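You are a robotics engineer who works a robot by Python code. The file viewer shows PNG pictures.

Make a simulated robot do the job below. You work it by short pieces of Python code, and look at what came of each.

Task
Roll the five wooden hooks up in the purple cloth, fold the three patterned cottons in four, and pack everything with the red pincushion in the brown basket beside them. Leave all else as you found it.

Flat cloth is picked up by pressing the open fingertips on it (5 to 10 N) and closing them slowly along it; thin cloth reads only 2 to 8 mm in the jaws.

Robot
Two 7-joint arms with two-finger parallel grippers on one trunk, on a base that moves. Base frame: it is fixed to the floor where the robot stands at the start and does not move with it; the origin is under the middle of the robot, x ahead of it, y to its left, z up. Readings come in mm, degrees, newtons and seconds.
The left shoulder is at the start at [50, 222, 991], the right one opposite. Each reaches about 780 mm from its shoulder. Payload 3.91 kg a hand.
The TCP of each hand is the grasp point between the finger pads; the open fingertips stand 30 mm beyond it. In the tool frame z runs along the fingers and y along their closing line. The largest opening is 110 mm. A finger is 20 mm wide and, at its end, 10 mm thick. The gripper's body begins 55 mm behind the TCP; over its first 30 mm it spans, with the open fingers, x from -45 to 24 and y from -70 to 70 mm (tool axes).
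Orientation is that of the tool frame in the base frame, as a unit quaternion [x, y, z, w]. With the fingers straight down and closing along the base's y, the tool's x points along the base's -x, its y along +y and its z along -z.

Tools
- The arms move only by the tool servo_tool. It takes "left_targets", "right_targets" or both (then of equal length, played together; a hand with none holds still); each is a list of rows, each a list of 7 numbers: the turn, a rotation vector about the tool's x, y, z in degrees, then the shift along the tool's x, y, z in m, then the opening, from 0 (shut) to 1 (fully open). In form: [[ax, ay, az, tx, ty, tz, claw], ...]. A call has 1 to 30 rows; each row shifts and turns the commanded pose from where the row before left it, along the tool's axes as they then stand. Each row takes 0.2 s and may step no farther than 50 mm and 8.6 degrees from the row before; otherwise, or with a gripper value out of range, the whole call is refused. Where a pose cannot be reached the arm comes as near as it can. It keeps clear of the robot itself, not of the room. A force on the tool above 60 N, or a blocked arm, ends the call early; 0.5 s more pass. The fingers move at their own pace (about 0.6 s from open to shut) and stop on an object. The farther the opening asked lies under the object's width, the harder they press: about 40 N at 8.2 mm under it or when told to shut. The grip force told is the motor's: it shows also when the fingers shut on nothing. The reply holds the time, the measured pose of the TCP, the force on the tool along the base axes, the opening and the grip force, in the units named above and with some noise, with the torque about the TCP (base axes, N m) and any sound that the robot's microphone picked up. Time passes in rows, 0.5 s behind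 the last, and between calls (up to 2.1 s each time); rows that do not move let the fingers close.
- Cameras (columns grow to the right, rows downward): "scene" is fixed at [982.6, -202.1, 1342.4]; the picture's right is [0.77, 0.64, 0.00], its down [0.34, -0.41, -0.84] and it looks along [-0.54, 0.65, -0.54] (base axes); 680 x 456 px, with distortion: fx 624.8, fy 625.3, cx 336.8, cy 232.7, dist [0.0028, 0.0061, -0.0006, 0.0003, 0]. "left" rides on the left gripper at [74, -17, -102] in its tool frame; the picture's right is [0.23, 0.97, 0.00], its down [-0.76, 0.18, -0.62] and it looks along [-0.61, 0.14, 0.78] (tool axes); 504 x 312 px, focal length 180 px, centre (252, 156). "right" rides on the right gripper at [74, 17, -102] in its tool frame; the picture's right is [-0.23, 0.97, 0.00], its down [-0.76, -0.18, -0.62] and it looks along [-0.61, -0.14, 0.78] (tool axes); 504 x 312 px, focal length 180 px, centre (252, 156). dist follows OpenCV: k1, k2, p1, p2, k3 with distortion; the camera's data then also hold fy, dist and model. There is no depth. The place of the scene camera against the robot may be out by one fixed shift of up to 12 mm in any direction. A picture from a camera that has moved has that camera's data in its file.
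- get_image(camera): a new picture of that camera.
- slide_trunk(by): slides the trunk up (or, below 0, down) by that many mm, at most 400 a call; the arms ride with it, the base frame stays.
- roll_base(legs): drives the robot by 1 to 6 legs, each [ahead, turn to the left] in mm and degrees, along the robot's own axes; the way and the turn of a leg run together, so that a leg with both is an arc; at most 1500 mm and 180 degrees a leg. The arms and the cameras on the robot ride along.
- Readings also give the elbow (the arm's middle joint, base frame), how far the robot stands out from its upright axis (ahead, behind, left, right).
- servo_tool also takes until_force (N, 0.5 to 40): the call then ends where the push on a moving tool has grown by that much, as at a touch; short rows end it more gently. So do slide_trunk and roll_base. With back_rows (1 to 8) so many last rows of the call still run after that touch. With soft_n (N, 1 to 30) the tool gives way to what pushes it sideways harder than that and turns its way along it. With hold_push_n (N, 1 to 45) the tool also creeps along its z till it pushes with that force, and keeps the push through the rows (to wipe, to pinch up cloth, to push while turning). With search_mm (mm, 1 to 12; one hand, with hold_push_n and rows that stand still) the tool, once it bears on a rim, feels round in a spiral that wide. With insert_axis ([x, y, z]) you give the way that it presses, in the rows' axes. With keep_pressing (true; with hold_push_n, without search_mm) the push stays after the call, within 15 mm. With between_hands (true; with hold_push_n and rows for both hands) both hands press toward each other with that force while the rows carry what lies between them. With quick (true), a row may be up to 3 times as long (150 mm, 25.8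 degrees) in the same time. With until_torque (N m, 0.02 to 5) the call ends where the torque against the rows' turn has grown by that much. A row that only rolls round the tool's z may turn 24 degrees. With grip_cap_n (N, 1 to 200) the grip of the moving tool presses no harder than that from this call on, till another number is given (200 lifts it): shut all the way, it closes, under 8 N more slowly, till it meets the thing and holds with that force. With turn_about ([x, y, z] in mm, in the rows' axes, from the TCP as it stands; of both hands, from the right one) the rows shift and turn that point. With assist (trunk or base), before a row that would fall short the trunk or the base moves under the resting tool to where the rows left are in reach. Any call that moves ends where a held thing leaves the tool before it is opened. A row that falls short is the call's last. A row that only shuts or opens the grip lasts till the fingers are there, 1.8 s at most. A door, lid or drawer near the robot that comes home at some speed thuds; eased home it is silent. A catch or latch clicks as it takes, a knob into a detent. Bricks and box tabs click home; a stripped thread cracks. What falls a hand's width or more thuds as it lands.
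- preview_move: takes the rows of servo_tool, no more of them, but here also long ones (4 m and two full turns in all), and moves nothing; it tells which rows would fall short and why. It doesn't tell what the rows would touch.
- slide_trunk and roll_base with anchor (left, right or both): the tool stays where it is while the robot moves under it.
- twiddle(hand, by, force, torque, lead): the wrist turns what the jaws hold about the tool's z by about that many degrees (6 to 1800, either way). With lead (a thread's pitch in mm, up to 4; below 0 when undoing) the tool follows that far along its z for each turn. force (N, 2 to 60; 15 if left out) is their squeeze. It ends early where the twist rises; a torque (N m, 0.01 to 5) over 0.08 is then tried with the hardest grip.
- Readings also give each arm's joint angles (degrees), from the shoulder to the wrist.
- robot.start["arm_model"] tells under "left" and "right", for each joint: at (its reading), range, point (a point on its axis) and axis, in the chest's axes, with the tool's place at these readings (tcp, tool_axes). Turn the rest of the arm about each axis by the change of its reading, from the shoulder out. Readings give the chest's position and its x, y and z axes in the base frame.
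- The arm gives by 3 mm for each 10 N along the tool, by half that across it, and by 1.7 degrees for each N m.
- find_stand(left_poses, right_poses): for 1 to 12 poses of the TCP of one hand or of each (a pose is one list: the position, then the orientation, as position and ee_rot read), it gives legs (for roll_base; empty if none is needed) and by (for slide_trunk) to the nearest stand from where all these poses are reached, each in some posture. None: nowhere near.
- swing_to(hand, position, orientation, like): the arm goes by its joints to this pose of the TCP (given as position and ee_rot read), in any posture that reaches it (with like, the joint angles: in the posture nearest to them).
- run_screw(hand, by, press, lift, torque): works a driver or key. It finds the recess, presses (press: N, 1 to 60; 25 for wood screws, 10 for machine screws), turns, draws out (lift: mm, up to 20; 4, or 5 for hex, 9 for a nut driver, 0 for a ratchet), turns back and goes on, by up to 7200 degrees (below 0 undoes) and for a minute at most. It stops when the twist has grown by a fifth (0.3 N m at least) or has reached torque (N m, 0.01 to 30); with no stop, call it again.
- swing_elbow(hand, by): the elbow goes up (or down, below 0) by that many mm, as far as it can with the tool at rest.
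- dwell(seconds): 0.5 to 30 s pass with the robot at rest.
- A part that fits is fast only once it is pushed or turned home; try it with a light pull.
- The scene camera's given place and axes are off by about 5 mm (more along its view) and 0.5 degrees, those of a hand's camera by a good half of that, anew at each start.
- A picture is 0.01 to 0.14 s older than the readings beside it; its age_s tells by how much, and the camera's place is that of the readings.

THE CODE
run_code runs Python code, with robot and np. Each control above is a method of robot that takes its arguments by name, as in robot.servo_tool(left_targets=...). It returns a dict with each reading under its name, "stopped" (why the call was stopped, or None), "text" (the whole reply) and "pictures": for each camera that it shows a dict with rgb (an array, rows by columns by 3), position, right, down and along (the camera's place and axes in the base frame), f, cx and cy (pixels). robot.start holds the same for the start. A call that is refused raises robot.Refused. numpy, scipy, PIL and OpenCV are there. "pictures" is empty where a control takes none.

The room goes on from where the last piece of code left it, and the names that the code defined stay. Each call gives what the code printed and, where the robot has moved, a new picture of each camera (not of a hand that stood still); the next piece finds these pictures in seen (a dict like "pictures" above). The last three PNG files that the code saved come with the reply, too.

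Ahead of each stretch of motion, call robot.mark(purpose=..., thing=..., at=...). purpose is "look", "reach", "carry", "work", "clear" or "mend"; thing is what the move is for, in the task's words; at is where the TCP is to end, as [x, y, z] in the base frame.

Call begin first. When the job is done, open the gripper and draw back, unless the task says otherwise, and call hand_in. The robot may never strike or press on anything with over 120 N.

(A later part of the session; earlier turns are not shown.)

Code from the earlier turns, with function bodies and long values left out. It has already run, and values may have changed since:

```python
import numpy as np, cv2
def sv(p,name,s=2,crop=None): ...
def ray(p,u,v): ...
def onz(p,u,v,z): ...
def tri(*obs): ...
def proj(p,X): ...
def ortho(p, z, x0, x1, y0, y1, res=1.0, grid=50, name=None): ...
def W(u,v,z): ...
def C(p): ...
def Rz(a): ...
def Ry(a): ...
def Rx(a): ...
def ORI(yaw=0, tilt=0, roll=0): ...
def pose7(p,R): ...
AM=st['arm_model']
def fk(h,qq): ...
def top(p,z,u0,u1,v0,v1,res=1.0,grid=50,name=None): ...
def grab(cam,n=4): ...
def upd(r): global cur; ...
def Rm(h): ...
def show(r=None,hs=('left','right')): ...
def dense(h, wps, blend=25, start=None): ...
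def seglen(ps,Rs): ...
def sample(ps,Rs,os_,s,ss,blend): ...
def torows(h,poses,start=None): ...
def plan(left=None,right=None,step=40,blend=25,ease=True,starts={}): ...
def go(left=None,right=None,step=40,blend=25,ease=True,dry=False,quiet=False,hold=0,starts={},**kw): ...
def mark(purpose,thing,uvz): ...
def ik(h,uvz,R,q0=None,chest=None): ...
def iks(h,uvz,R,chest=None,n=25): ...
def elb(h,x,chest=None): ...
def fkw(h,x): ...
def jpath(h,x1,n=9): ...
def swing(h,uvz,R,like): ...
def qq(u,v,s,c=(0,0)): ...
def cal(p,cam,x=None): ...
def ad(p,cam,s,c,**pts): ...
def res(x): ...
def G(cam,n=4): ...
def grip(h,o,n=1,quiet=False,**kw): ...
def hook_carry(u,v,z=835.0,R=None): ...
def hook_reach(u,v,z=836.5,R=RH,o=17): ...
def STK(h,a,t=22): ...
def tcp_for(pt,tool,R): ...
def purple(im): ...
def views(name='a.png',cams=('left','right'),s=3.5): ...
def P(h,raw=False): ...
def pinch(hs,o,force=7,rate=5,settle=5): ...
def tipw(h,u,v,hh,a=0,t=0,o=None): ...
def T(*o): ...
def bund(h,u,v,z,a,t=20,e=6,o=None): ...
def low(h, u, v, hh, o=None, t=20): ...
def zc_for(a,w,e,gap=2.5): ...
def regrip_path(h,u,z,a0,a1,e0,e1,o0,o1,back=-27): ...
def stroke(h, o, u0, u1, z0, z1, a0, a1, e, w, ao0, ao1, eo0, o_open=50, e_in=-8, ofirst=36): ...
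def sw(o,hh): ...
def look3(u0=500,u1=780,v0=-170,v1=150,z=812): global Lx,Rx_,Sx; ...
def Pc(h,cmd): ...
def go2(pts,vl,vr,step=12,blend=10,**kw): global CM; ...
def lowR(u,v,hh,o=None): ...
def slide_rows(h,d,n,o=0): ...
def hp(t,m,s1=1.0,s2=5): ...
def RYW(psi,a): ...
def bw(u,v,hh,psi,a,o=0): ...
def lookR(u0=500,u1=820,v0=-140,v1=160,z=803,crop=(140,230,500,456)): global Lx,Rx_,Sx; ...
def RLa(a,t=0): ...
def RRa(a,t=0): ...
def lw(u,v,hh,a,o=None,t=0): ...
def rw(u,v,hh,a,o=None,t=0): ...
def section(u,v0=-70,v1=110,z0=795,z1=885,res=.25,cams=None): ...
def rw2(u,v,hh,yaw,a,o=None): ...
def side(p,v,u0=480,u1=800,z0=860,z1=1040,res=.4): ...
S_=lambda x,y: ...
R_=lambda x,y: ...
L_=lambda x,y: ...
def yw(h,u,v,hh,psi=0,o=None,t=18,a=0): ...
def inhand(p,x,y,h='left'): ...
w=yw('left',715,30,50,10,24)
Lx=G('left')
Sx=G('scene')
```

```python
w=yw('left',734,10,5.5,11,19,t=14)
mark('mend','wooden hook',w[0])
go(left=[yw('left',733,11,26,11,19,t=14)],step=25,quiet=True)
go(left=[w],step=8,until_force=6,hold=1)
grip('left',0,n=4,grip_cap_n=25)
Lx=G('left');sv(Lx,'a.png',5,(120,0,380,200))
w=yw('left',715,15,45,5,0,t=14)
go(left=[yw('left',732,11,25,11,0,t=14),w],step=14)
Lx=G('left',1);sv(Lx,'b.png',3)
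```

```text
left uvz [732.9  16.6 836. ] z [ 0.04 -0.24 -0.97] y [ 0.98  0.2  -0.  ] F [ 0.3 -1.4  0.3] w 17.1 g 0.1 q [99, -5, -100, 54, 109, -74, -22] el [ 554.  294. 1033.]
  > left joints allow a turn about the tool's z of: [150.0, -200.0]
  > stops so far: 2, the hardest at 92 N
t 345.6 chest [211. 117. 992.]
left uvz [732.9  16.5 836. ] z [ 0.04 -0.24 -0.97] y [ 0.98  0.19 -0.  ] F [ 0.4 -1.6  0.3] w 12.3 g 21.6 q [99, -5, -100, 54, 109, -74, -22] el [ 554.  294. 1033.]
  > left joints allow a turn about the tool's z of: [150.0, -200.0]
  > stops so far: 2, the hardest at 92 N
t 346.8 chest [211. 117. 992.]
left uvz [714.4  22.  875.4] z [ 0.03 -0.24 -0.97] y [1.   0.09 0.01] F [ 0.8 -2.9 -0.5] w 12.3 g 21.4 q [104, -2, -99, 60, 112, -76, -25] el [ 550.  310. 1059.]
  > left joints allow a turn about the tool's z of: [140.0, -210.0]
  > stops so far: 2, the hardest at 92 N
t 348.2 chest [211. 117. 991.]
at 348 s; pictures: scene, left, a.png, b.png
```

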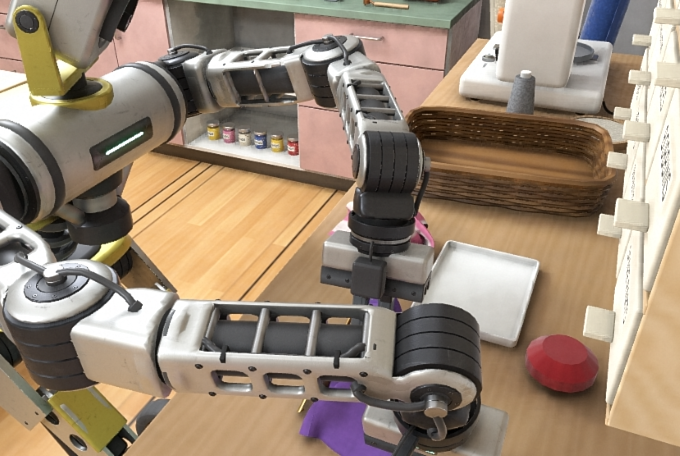

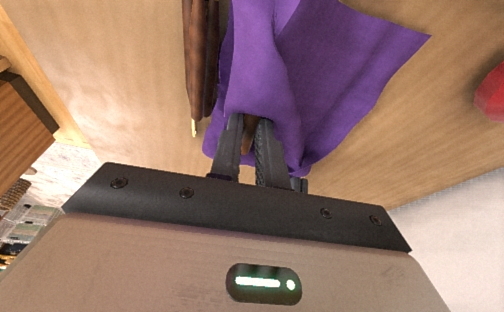

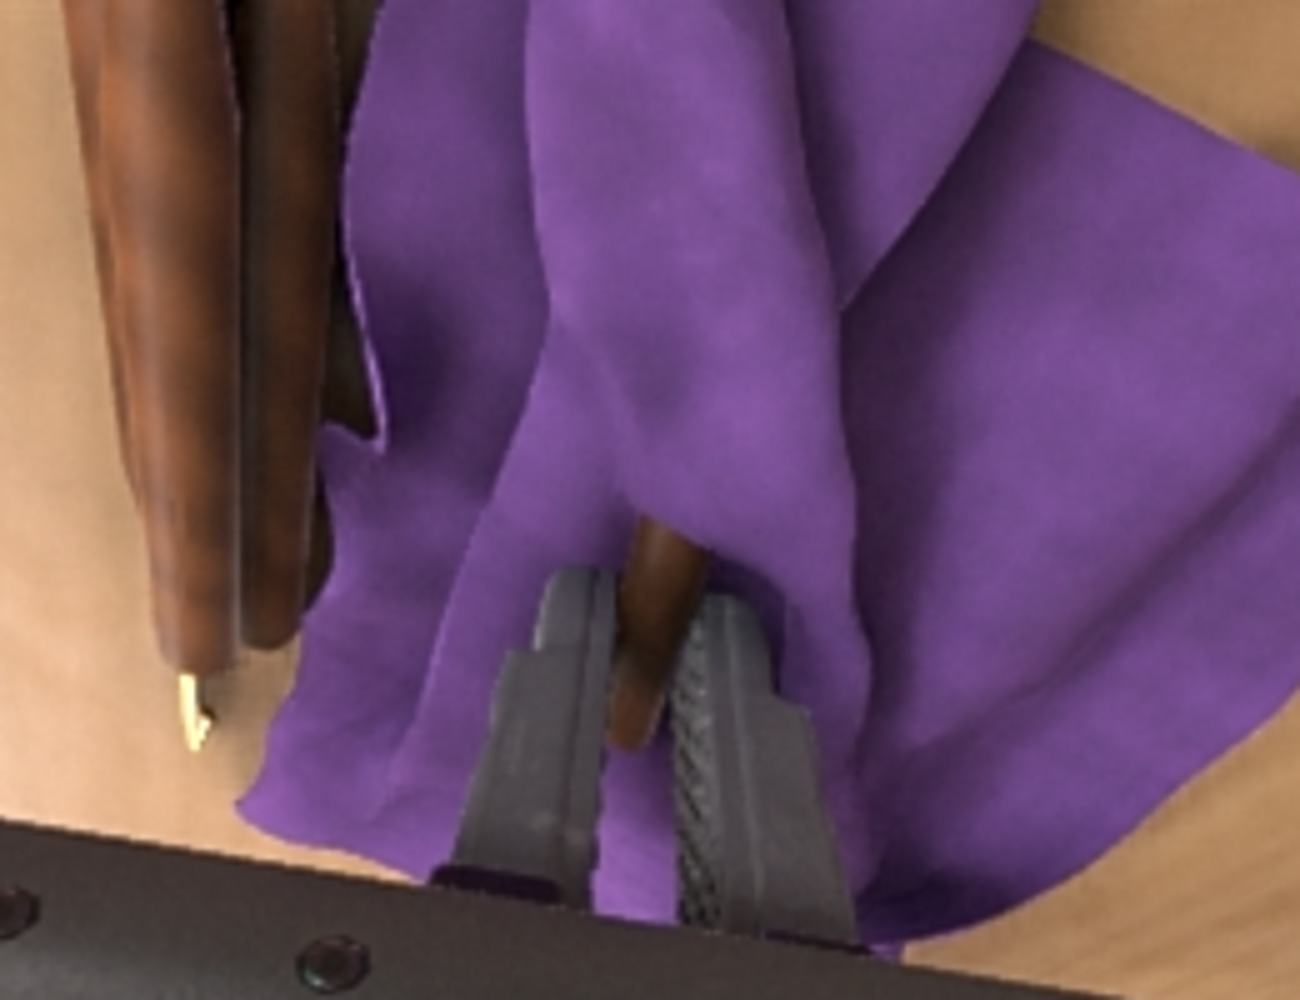

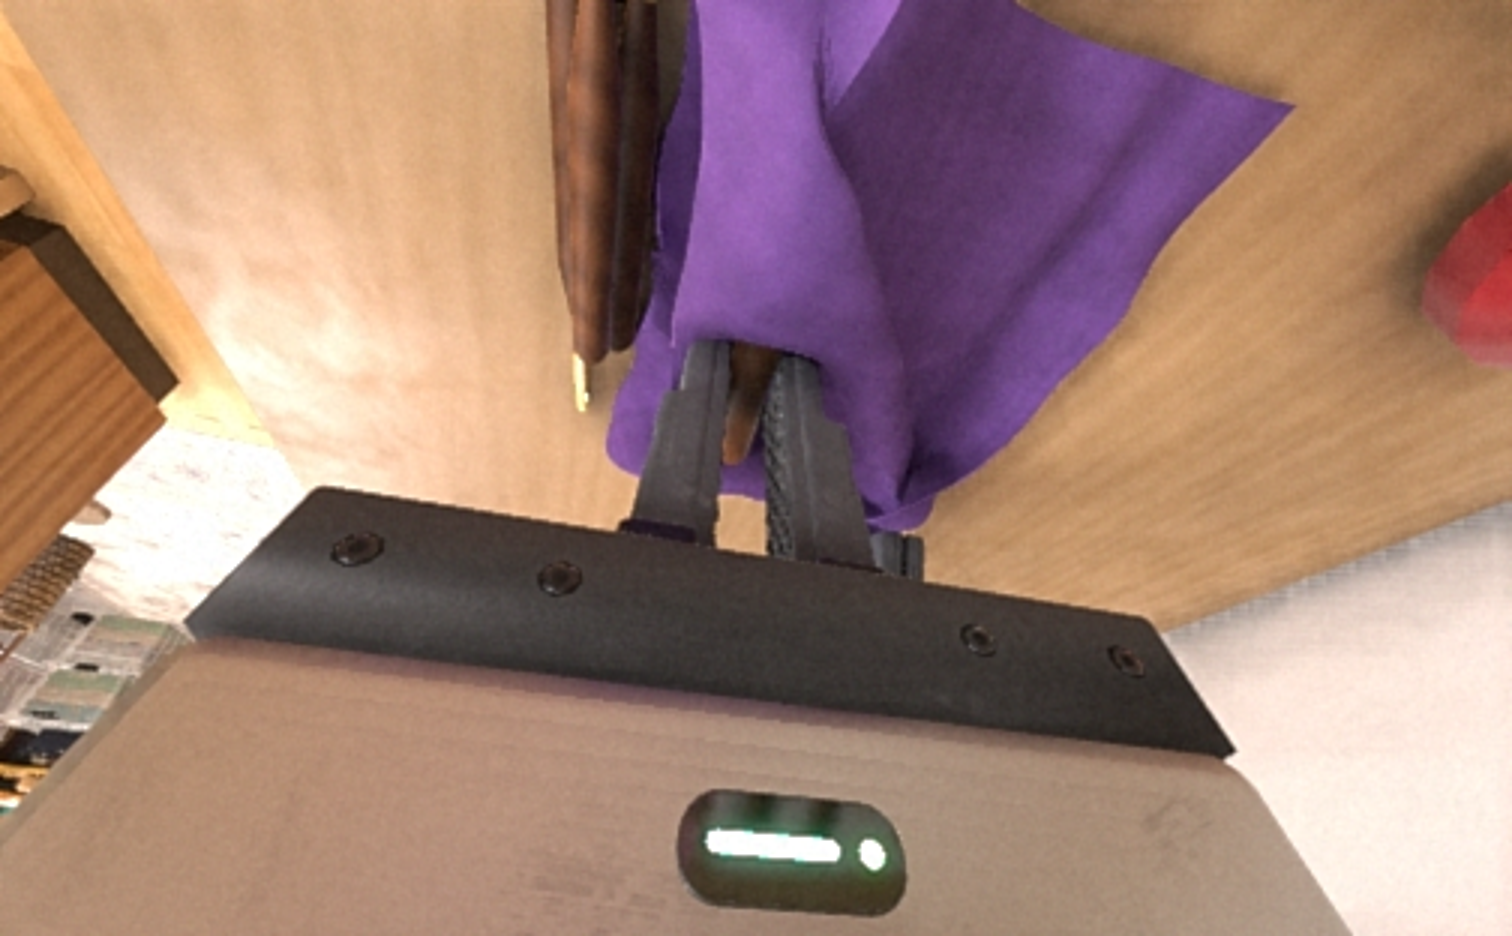

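```python
ws=[yw('left',730,12,100,3,0,t=45),yw('left',750,0,160,0,0,t=80),yw('left',752,0,215,0,0,t=95),yw('left',750,8,290,0,0,t=98)]
q=None
for w in ws:
    q,e=ik('left',w[0],w[1],q);print(q,e,[C(x).round(0) for x in np.array(fkw('left',q)[2])[[3,5]]] if False else np.round(np.array(fkw('left',q)[2])[[3,5]]).tolist())
print(AM['left']['range'])
go(left=ws,step=30,dry=True);
```

```text
[ 95.  16. -86.  73. 117. -58. -35.] 0.0 [[552.0, 401.0, 1018.0], [723.0, 170.0, 1052.0]]
[ 76.  17. -63.  70. 131. -50. -60.] 0.0 [[545.0, 408.0, 930.0], [749.0, 217.0, 1002.0]]
[ 71.  14. -54.  69. 137. -48. -67.] 0.0 [[542.0, 394.0, 907.0], [752.0, 218.0, 997.0]]
[ 77.  14. -52.  69. 139. -47. -61.] 0.0 [[550.0, 395.0, 937.0], [749.0, 223.0, 1057.0]]
[[-66.0, 170.0], [-23.0, 147.0], [-147.0, 147.0], [2.0, 144.0], [-164.0, 164.0], [-115.0, 115.0], [-172.0, 172.0]]
19 rows: every row is in reach
at 349 s; pictures: scene
```

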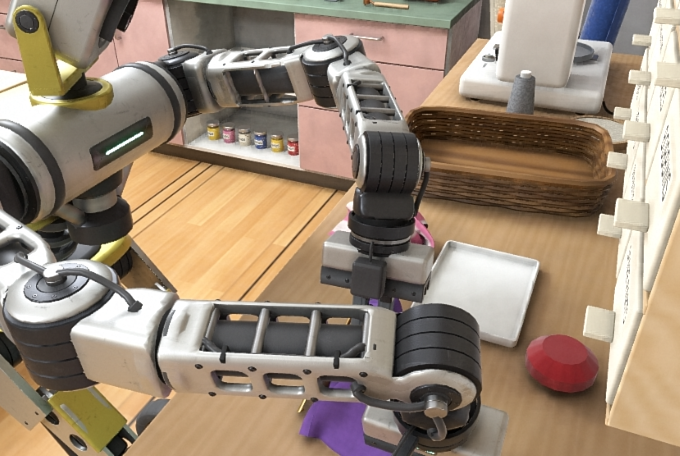

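```python
ws=[yw('left',730,12,100,3,0,t=42),yw('left',750,-3,175,0,0,t=72)]
mark('mend','wooden hook',ws[-1][0])
go(left=ws,step=30,grip_cap_n=35)
Lx=G('left',1);sv(Lx,'a.png',2);Sx=G('scene',1);sv(Sx,'b.png',4,(260,150,560,456))
```

```text
left uvz [750.4  26.  984.8] z [-0.   -0.95 -0.31] y [ 1.   -0.   -0.01] F [-0.1 -4.1  1.3] w 12.0 g 39.6 q [85, 16, -70, 67, 130, -53, -53] el [552. 403. 972.]
  > left joints allow a turn about the tool's z of: [120.0, -240.0]
  > stops so far: 2, the hardest at 92 N
t 352.3 chest [211. 117. 993.]
at 353 s; pictures: scene, left, a.png, b.png
```

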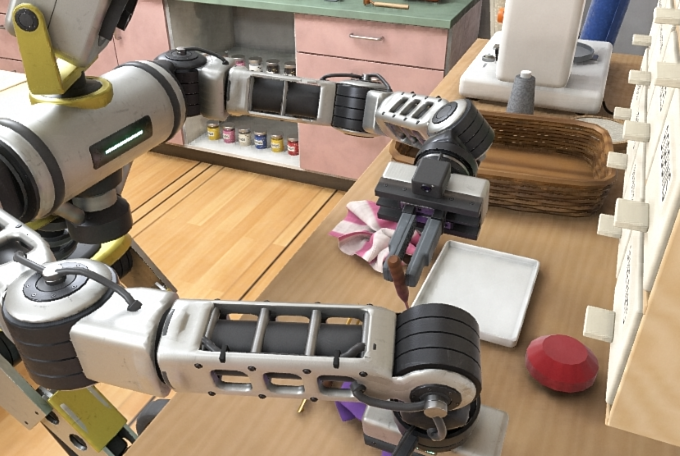

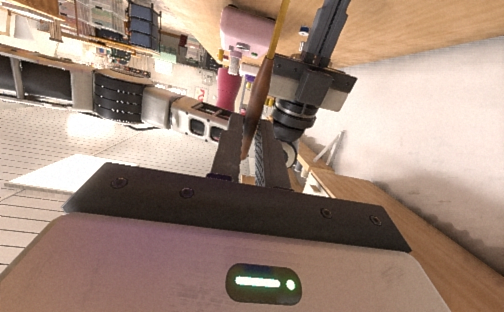

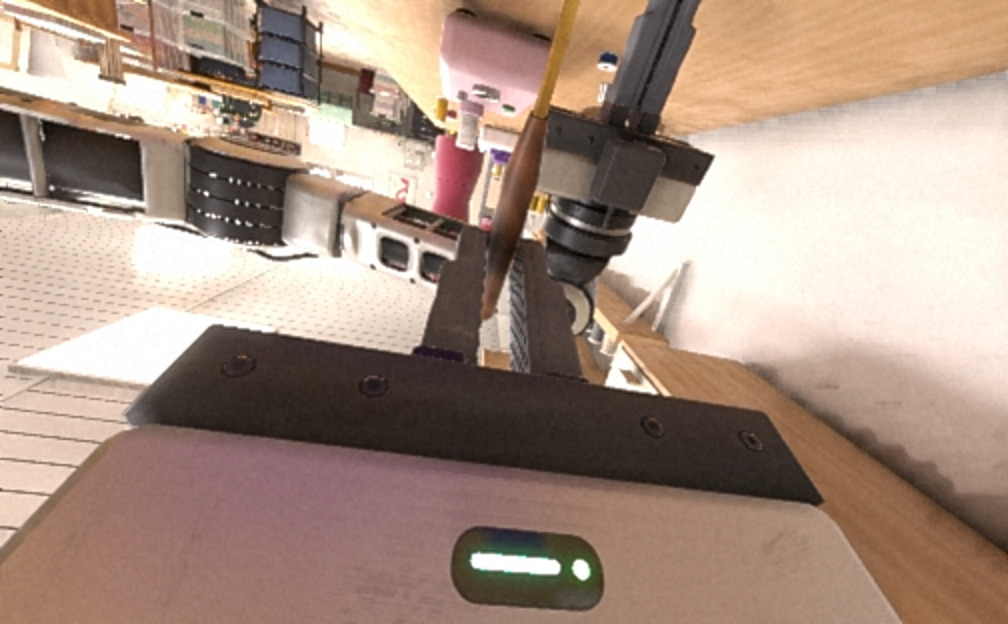

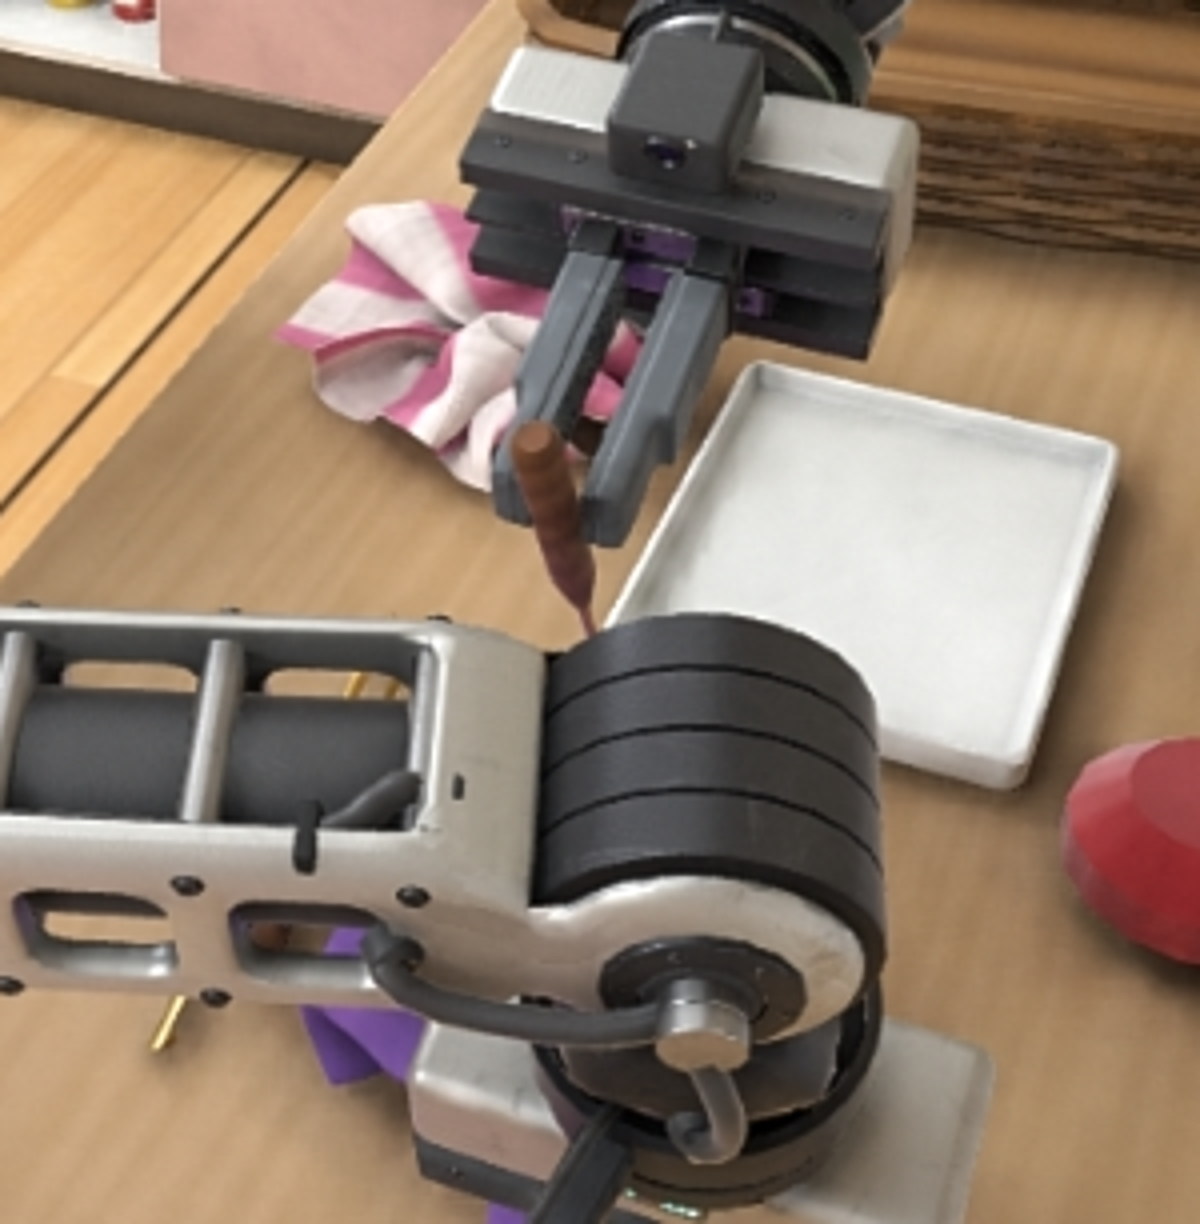

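```python
print('butt',inhand(Sx,*qq(536,436,4,(260,150))),'neck',inhand(Sx,*qq(585,607,4,(260,150))))
w=yw('left',682,14,62,4.5,0,t=14)
mark('carry','wooden hook',w[0])
go(left=[yw('left',715,8,120,3,0,t=42),w],step=38)
Lx=G('left');sv(Lx,'a.png',3);top(Lx,807,600,880,-130,150,0.3,10,'b.png');Rx_=G('right');sv(Rx_,'c.png',2)
```

```text
butt (array([-45.2,  -0. ,  44.7]), array([ 750.5,  -30.6, 1013.9])) neck (array([55.9,  0. , 20.8]), array([750. ,  23.5, 925.2]))
left uvz [680.5  21.2 891.6] z [ 0.02 -0.24 -0.97] y [1.   0.08 0.01] F [ 0.7 -1.2  0.1] w 12.0 g 39.9 q [107, 1, -99, 70, 113, -75, -19] el [ 546.  325. 1078.]
  > left joints allow a turn about the tool's z of: [150.0, -210.0]
  > stops so far: 2, the hardest at 92 N
t 355.3 chest [211. 117. 992.]
at 357 s; pictures: scene, left, a.png, b.png, c.png
```

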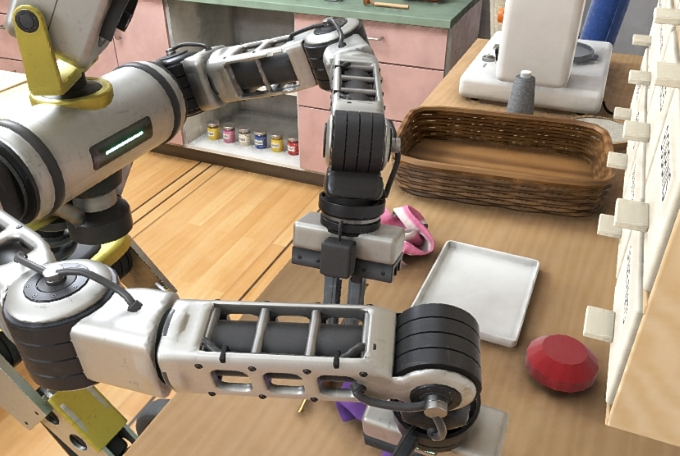

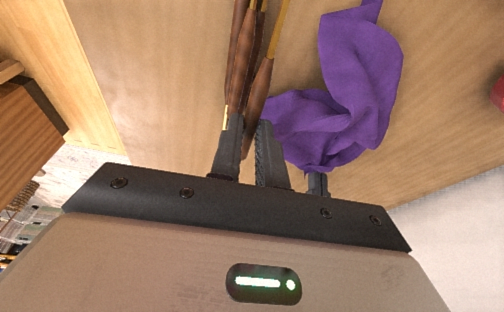

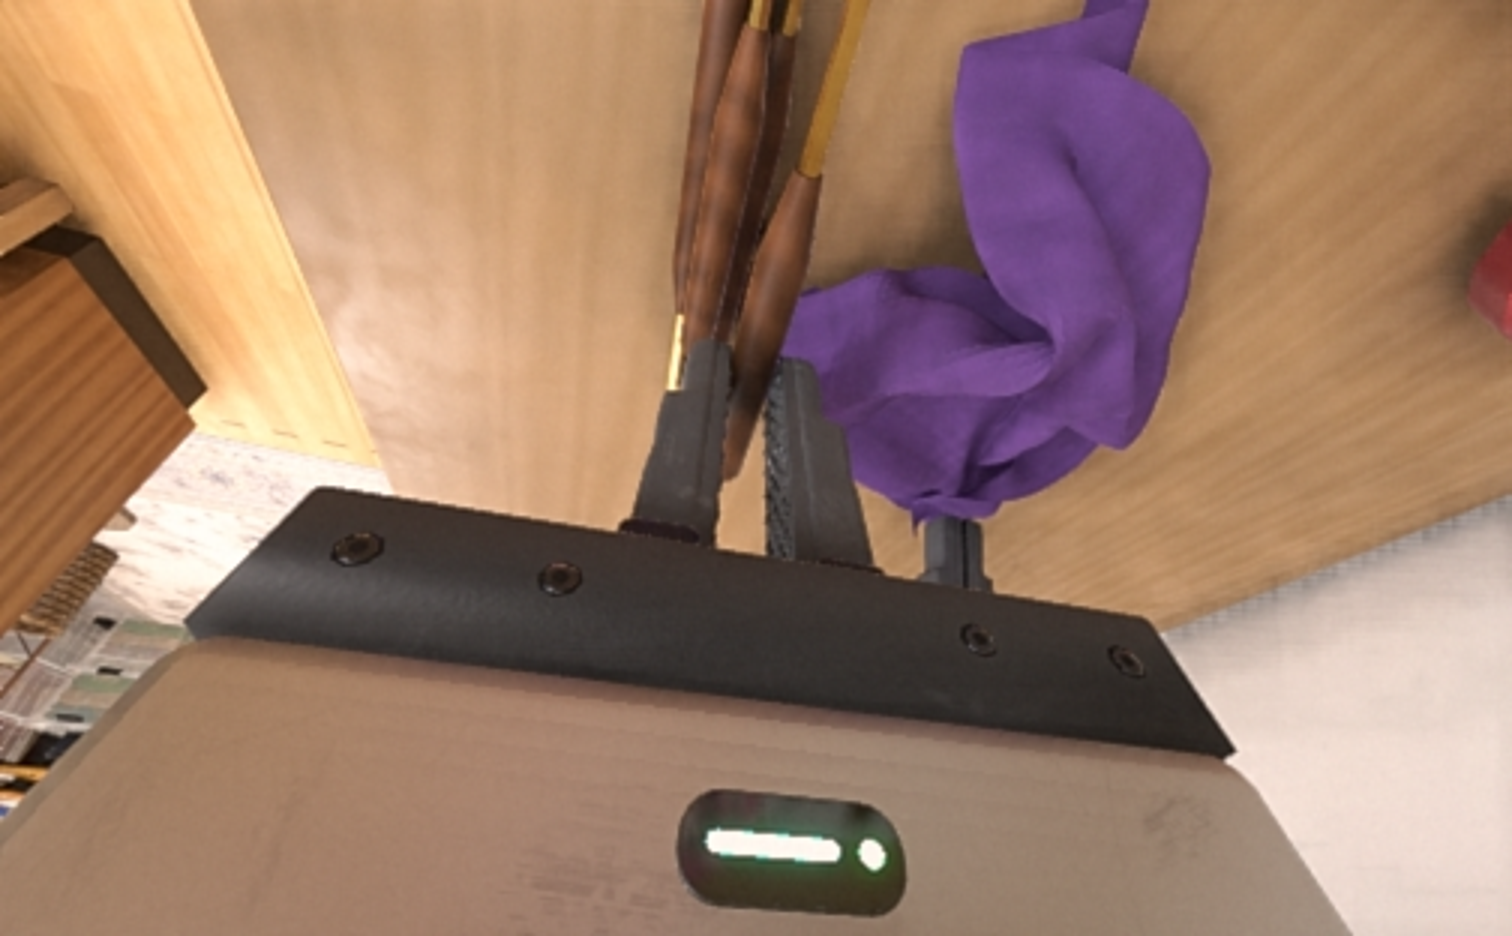

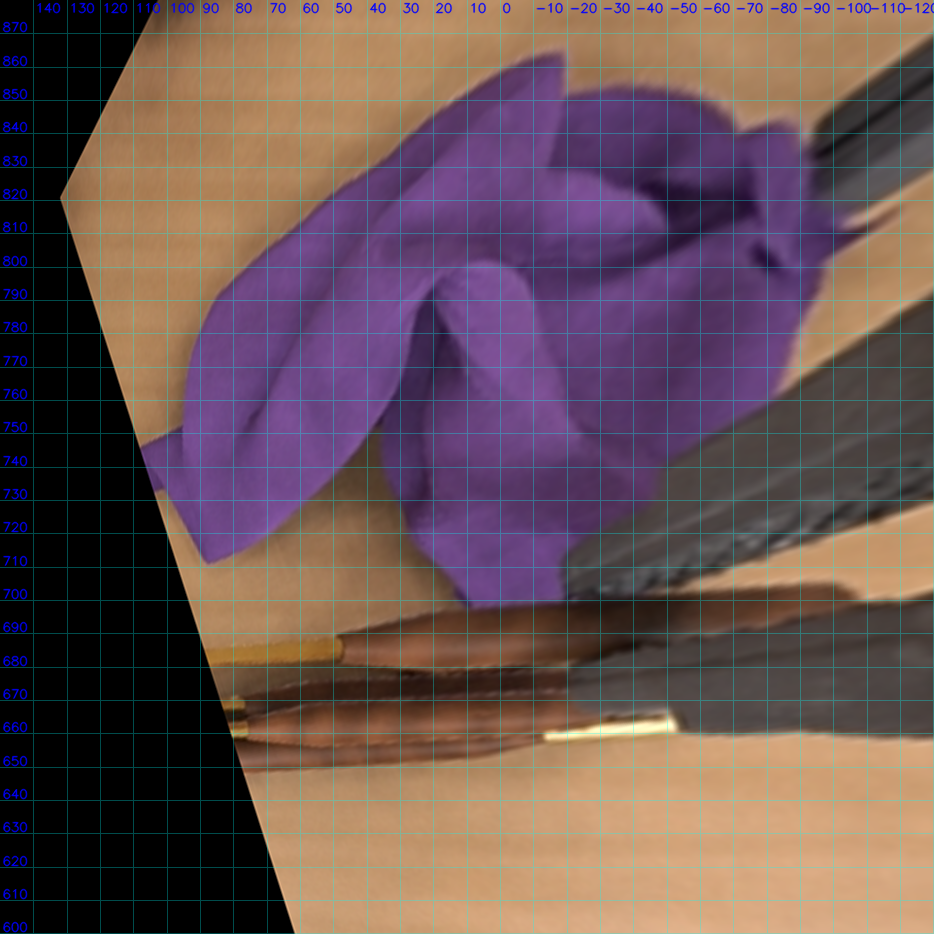

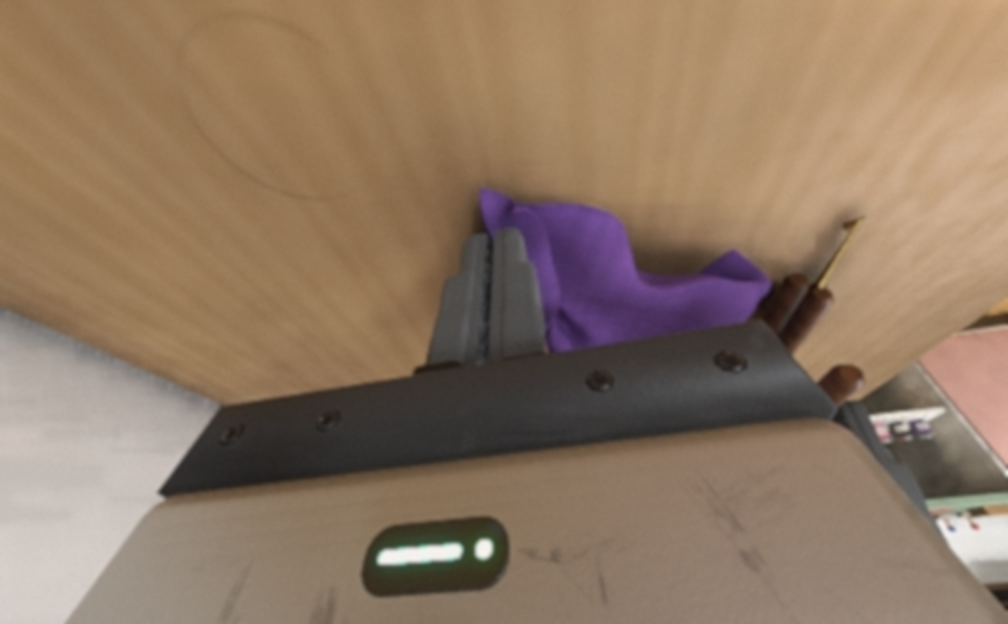

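```python
Sx=G('scene');sv(Sx,'a.png',8,(280,260,420,430))
x,e=T((Lx,*qq(731,474,3)),(Rx_,*qq(852,378,2)));print('butt',x,e,(Rm('left').T@(W(*x)-P('left'))).round(1))
o,d=ray(Lx,*qq(811,176,3))
for s in range(90,150,5):
    X=o+d/np.linalg.norm(d)*s;print(s,C(X).round(1),(Rm('left').T@(X-P('left'))).round(1),np.linalg.norm(C(X)-x).round(1))
```

```text
butt [686.5 -27.8 863.7] [1.0, 1.0] [-41.2   2.   38.9]
90 [672.7  81.4 890.3] [ 59.1  -3.  -13.3] 113.3
95 [673.5  79.6 885.8] [58.4 -2.4 -8.4] 110.4
100 [674.2  77.7 881.2] [57.6 -1.8 -3.5] 107.6
105 [675.   75.9 876.6] [56.9 -1.2  1.4] 105.1
110 [675.8  74.  872. ] [56.1 -0.6  6.3] 102.7
115 [676.6  72.1 867.4] [55.3 -0.  11.2] 100.5
120 [677.3  70.3 862.9] [54.6  0.6 16.1] 98.5
125 [678.1  68.4 858.3] [53.8  1.2 21. ] 96.7
130 [678.9  66.6 853.7] [53.1  1.8 25.9] 95.2
135 [679.7  64.7 849.1] [52.3  2.4 30.9] 93.9
140 [680.4  62.9 844.6] [51.5  3.  35.8] 92.9
145 [681.2  61.  840. ] [50.8  3.6 40.7] 92.1
at 359 s; pictures: a.png
```

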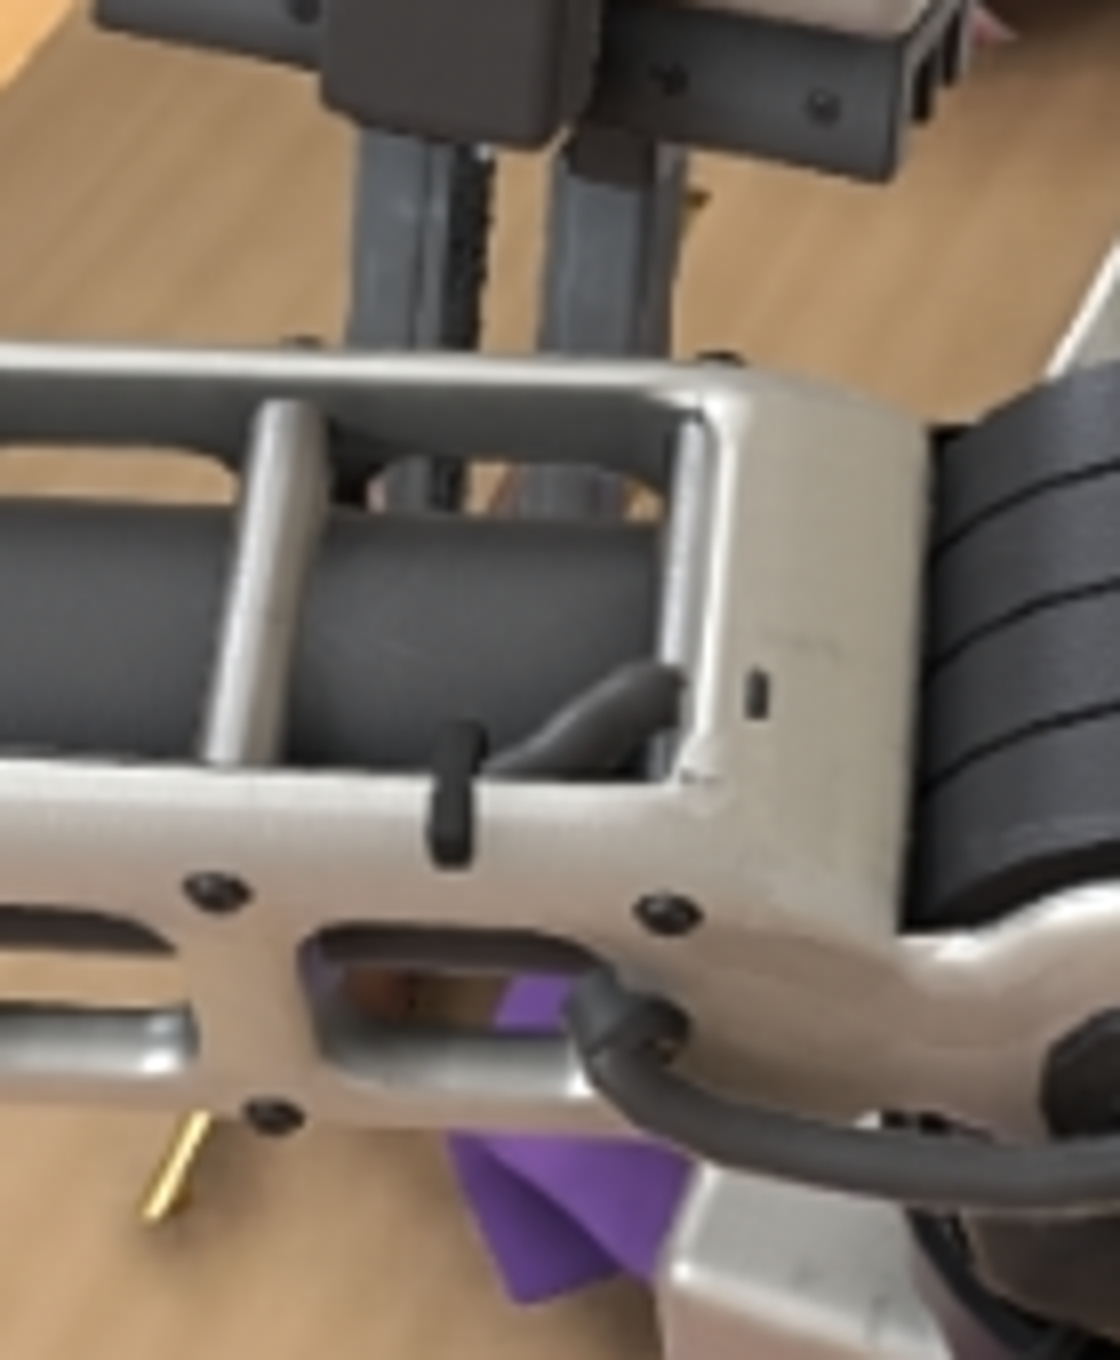

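```python
w=yw('left',642.5,20,9.5,4.5,0,t=14,a=-25)
mark('carry','wooden hook',w[0])
go(left=[yw('left',650,19,38,4.5,0,t=14,a=-18),yw('left',642.5,20,22,4.5,0,t=14,a=-25)],step=28,quiet=True)
go(left=[w],step=7,until_force=6,hold=1)
grip('left',17,n=3,quiet=True)
wl=yw('left',700,40,75,0,22,t=16)
wr=low('right',805,-160,130,0,15)
mark('mend','purple cloth',wr[0])
go(left=[yw('left',634,22,30,4.5,19,t=14,a=-22),yw('left',660,30,62,2,22,t=15,a=-10),wl],right=[low('right',818,-105,50,0,15),low('right',810,-125,100,0,15),wr],step=30)
Lx=G('left');sv(Lx,'a.png',3);top(Lx,807,600,880,-130,150,0.3,10,'b.png');Rx_=G('right');sv(Rx_,'c.png',2)
```

```text
left uvz [630.6  26.9 836.9] z [ 0.43 -0.2  -0.88] y [0.9  0.07 0.43] F [-0.6 -1.1  0.4] w 12.0 g 39.3 q [116, 2, -112, 103, 82, -58, 17] el [ 534.  332. 1113.]
  > left joints allow a turn about the tool's z of: [190.0, -160.0]
  > stops so far: 2, the hardest at 92 N
t 362.0 chest [211. 117. 991.]
left uvz [699.3  47.7 905.2] z [-0.01 -0.28 -0.96] y [ 1. -0. -0.] F [-0.4 -1.1 -1.2] w 19.9 g 0.1 q [107, 5, -98, 68, 116, -77, -29] el [ 547.  344. 1076.]
right uvz [ 804.7 -158.   962.7] z [-0.    0.26 -0.97] y [-1. -0.  0.] F [-2.1 -0.3 -1.1] w 1.7 g 29.0 q [104, 25, -85, 30, 102, -105, -80] el [ 529. -214. 1062.]
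  > left joints allow a turn about the tool's z of: [140.0, -220.0]
  > right joints allow a turn about the tool's z of: [250.0, -90.0]
  > stops so far: 2, the hardest at 92 N
t 365.1 chest [211. 117. 991.]
at 365 s; pictures: scene, right, left, a.png, b.png, c.png
```

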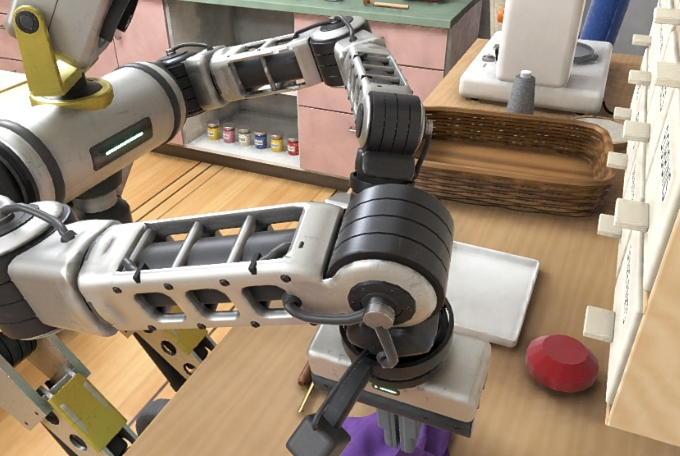

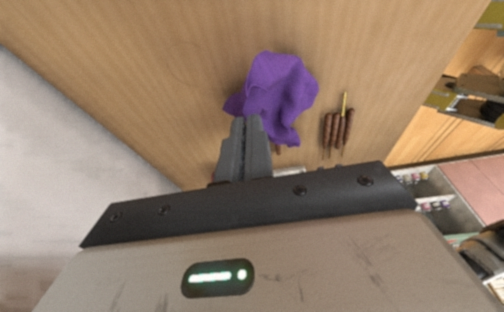

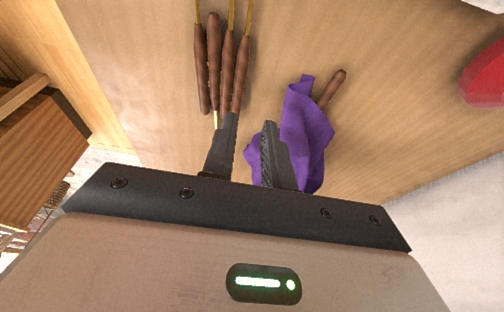

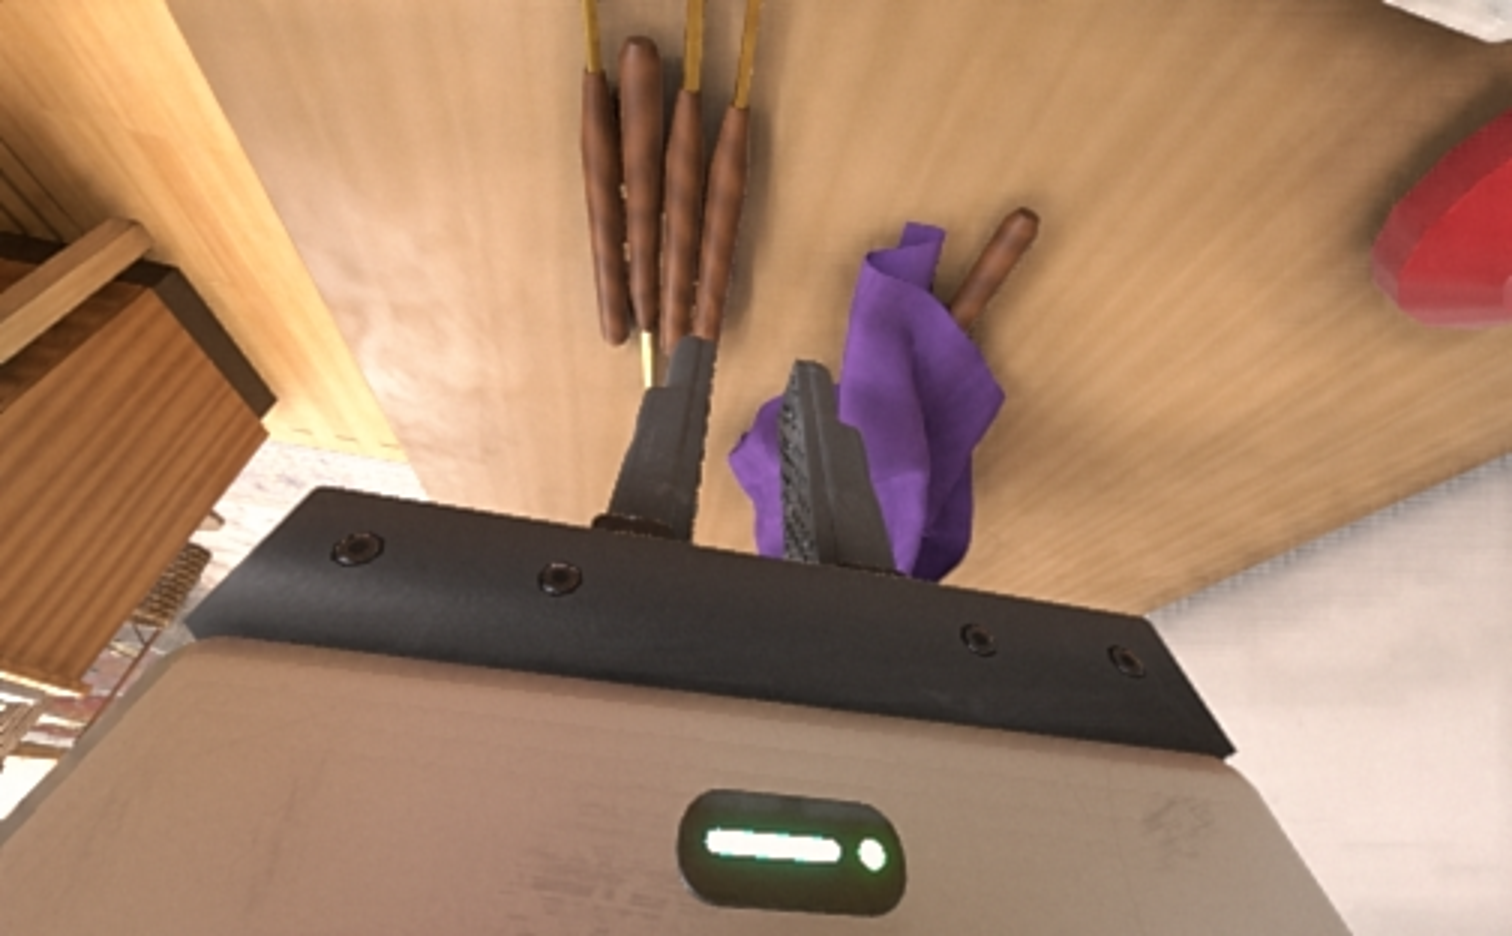

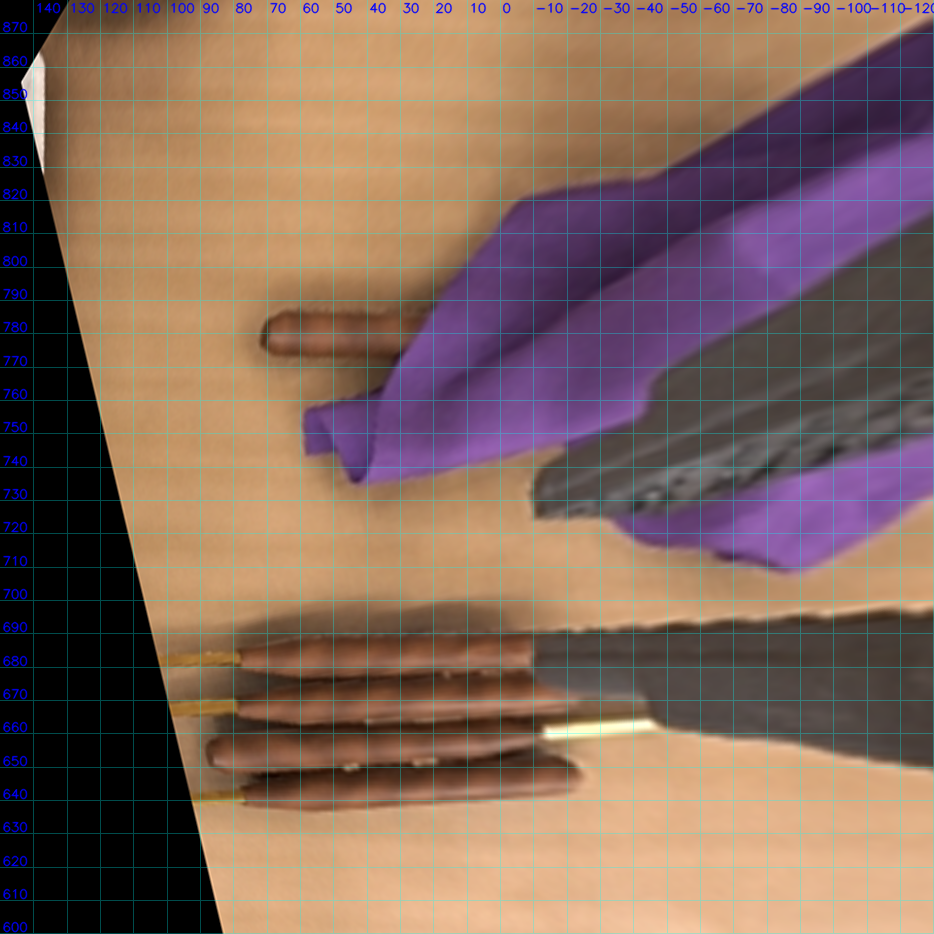

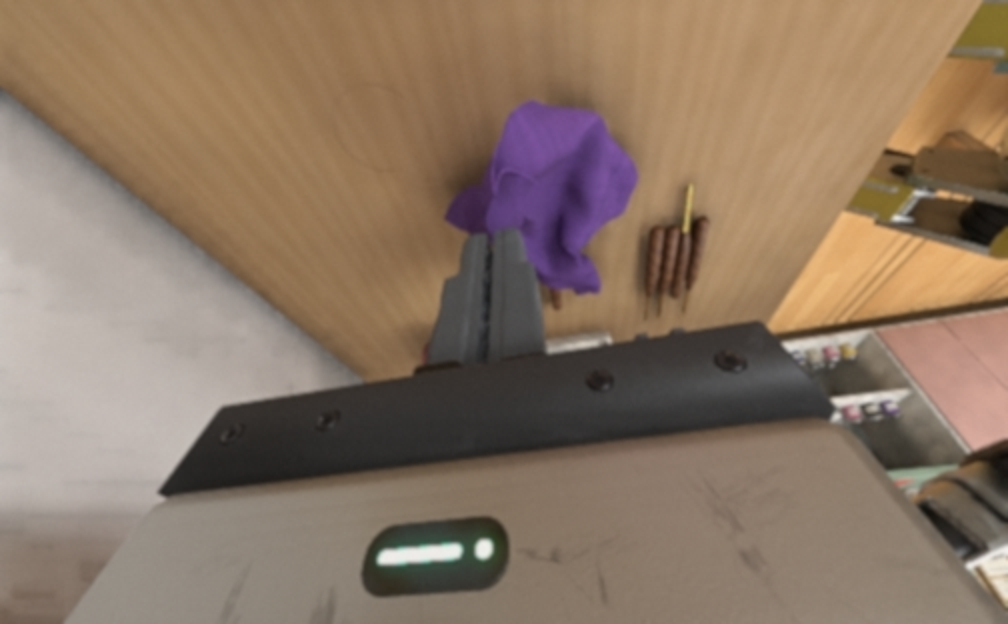

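```python
print(C(Sx['position']).round(0))
wr=low('right',725,-165,335,0,50)
wl=yw('left',779,24,30,0,22,t=18,a=-10)
wl2=yw('left',780,22,4,0,22,t=18,a=-10)
print(ik('right',wr[0],wr[1]),ik('left',wl[0],wl[1]),ik('left',wl2[0],wl2[1]))
RW=[low('right',785,-185,210,0,28),low('right',750,-178,290,0,42),wr]
LW=[yw('left',725,40,70,0,22,t=17,a=-3),yw('left',760,32,55,0,22,t=18,a=-7),wl]
go(left=LW,right=RW,step=30,dry=True);
```

```text
[ 886. -475. 1334.]
(array([ 128.,   32., -117.,   23.,  164., -115.,  -76.]), 10.1) (array([ 101.,   -2., -101.,   53.,  109.,  -67.,  -39.]), 0.0) (array([  98.,   -2., -102.,   53.,  108.,  -65.,  -39.]), 0.0)
9 rows: right hand would fall short: row 4 (row 4: joint 6 at its end (1 is at the shoulder); short by 27.0 mm and 4.0 degrees; the last pose is in reach with the trunk moved by 150.0 mm; with assist the robot looks for a place from which the rows are in reach)
at 365 s; pictures: scene
```

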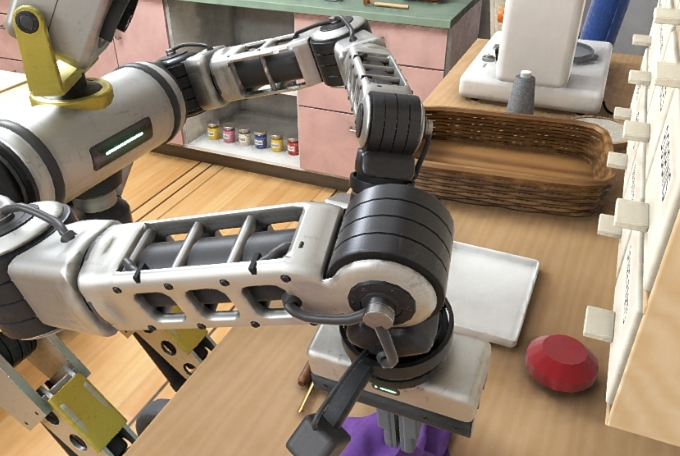

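```python
for (u,v,hh) in [(725,-150,335),(725,-120,335),(700,-120,335)]:
  for t in (40,60,75):
    for a in (0,-25,-45):
        w=yw('right',u,v,hh,0,0,t=t,a=a);print((u,v,hh),t,a,ik('right',w[0],w[1]))
```

```text
(725, -150, 335) 40 0 (array([ 132.,   28., -128.,   24.,  164., -115.,  -79.]), 8.6)
(725, -150, 335) 40 -25 (array([ 115.,   48.,  -67.,   60.,  118., -100.,  -70.]), 0.0)
(725, -150, 335) 40 -45 (array([109.,  60., -63.,  80., 115., -81., -76.]), 0.0)
(725, -150, 335) 60 0 (array([ 115.,   36.,  -76.,   26.,  141., -115.,  -67.]), 0.0)
(725, -150, 335) 60 -25 (array([106.,  50., -60.,  55., 132., -97., -77.]), 0.0)
(725, -150, 335) 60 -45 (array([ 99.,  58., -56.,  69., 133., -83., -91.]), 0.0)
(725, -150, 335) 75 0 (array([ 103.,   43.,  -58.,   37.,  143., -107.,  -61.]), 0.0)
(725, -150, 335) 75 -25 (array([ 98.,  49., -54.,  50., 143., -97., -82.]), 0.0)
(725, -150, 335) 75 -45 (array([ 92.,  53., -49.,  59., 142., -89., -99.]), 0.0)
(725, -120, 335) 40 0 (array([ 129.,   26., -117.,   23.,  156., -115.,  -74.]), 0.3)
(725, -120, 335) 40 -25 (array([114.,  47., -67.,  64., 118., -97., -66.]), 0.0)
(725, -120, 335) 40 -45 (array([109.,  58., -62.,  84., 114., -79., -71.]), 0.0)
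(725, -120, 335) 60 0 (array([ 110.,   37.,  -63.,   37.,  134., -110.,  -60.]), 0.0)
(725, -120, 335) 60 -25 (array([105.,  50., -60.,  60., 132., -92., -73.]), 0.0)
(725, -120, 335) 60 -45 (array([ 98.,  57., -56.,  74., 131., -79., -87.]), 0.0)
(725, -120, 335) 75 0 (array([ 101.,   44.,  -58.,   46.,  145., -101.,  -59.]), 0.0)
(725, -120, 335) 75 -25 (array([ 96.,  49., -54.,  57., 143., -91., -79.]), 0.0)
(725, -120, 335) 75 -45 (array([ 91.,  53., -49.,  65., 142., -84., -96.]), 0.0)
(700, -120, 335) 40 0 (array([ 122.,   36.,  -80.,   41.,  131., -115.,  -59.]), 0.0)
(700, -120, 335) 40 -25 (array([115.,  51., -66.,  71., 120., -96., -62.]), 0.0)
(700, -120, 335) 40 -45 (array([109.,  62., -62.,  90., 115., -78., -68.]), 0.0)
(700, -120, 335) 60 0 (array([ 109.,   44.,  -64.,   50.,  138., -106.,  -55.]), 0.0)
(700, -120, 335) 60 -25 (array([104.,  55., -60.,  68., 135., -90., -70.]), 0.0)
(700, -120, 335) 60 -45 (array([ 99.,  62., -57.,  81., 134., -77., -85.]), 0.0)
(700, -120, 335) 75 0 (array([100.,  50., -60.,  57., 149., -96., -56.]), 0.0)
(700, -120, 335) 75 -25 (array([ 95.,  55., -55.,  66., 146., -88., -77.]), 0.0)
(700, -120, 335) 75 -45 (array([ 90.,  58., -50.,  73., 145., -81., -95.]), 0.0)
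at 365 s; pictures: none, as the robot has not moved
```

```python
wr=yw('right',722,-150,335,0,0,t=40,a=-30)
RW=[yw('right',785,-180,205,0,0,t=24,a=-14),yw('right',750,-170,285,0,0,t=34,a=-25),wr]
go(left=LW,right=RW,step=30,dry=True)
mark('mend','purple cloth',wr[0])
go(left=LW,right=RW,step=30)
Lx=G('left');sv(Lx,'a.png',3);top(Lx,807,690,880,-130,150,0.3,10,'b.png');Rx_=G('right');sv(Rx_,'c.png',2)
```

```text
9 rows: every row is in reach
left uvz [775.6  33.8 858.3] z [ 0.16 -0.31 -0.94] y [0.99 0.   0.17] F [-0.5 -1.6  0.7] w 19.9 g 0.0 q [101, -2, -102, 52, 109, -67, -40] el [ 553.  310. 1044.]
right uvz [ 710.4 -167.8 1156. ] z [ 0.38  0.64 -0.66] y [-0.87  0.   -0.5 ] F [-0.9 -0.5  0. ] w 1.4 g 28.0 q [114, 52, -67, 67, 118, -94, -70] el [ 435. -331. 1080.]
  > left joints allow a turn about the tool's z of: [130.0, -220.0]
  > right joints allow a turn about the tool's z of: [250.0, -100.0]
  > stops so far: 2, the hardest at 92 N
t 367.5 chest [211. 117. 992.]
at 369 s; pictures: scene, right, left, a.png, b.png, c.png
```

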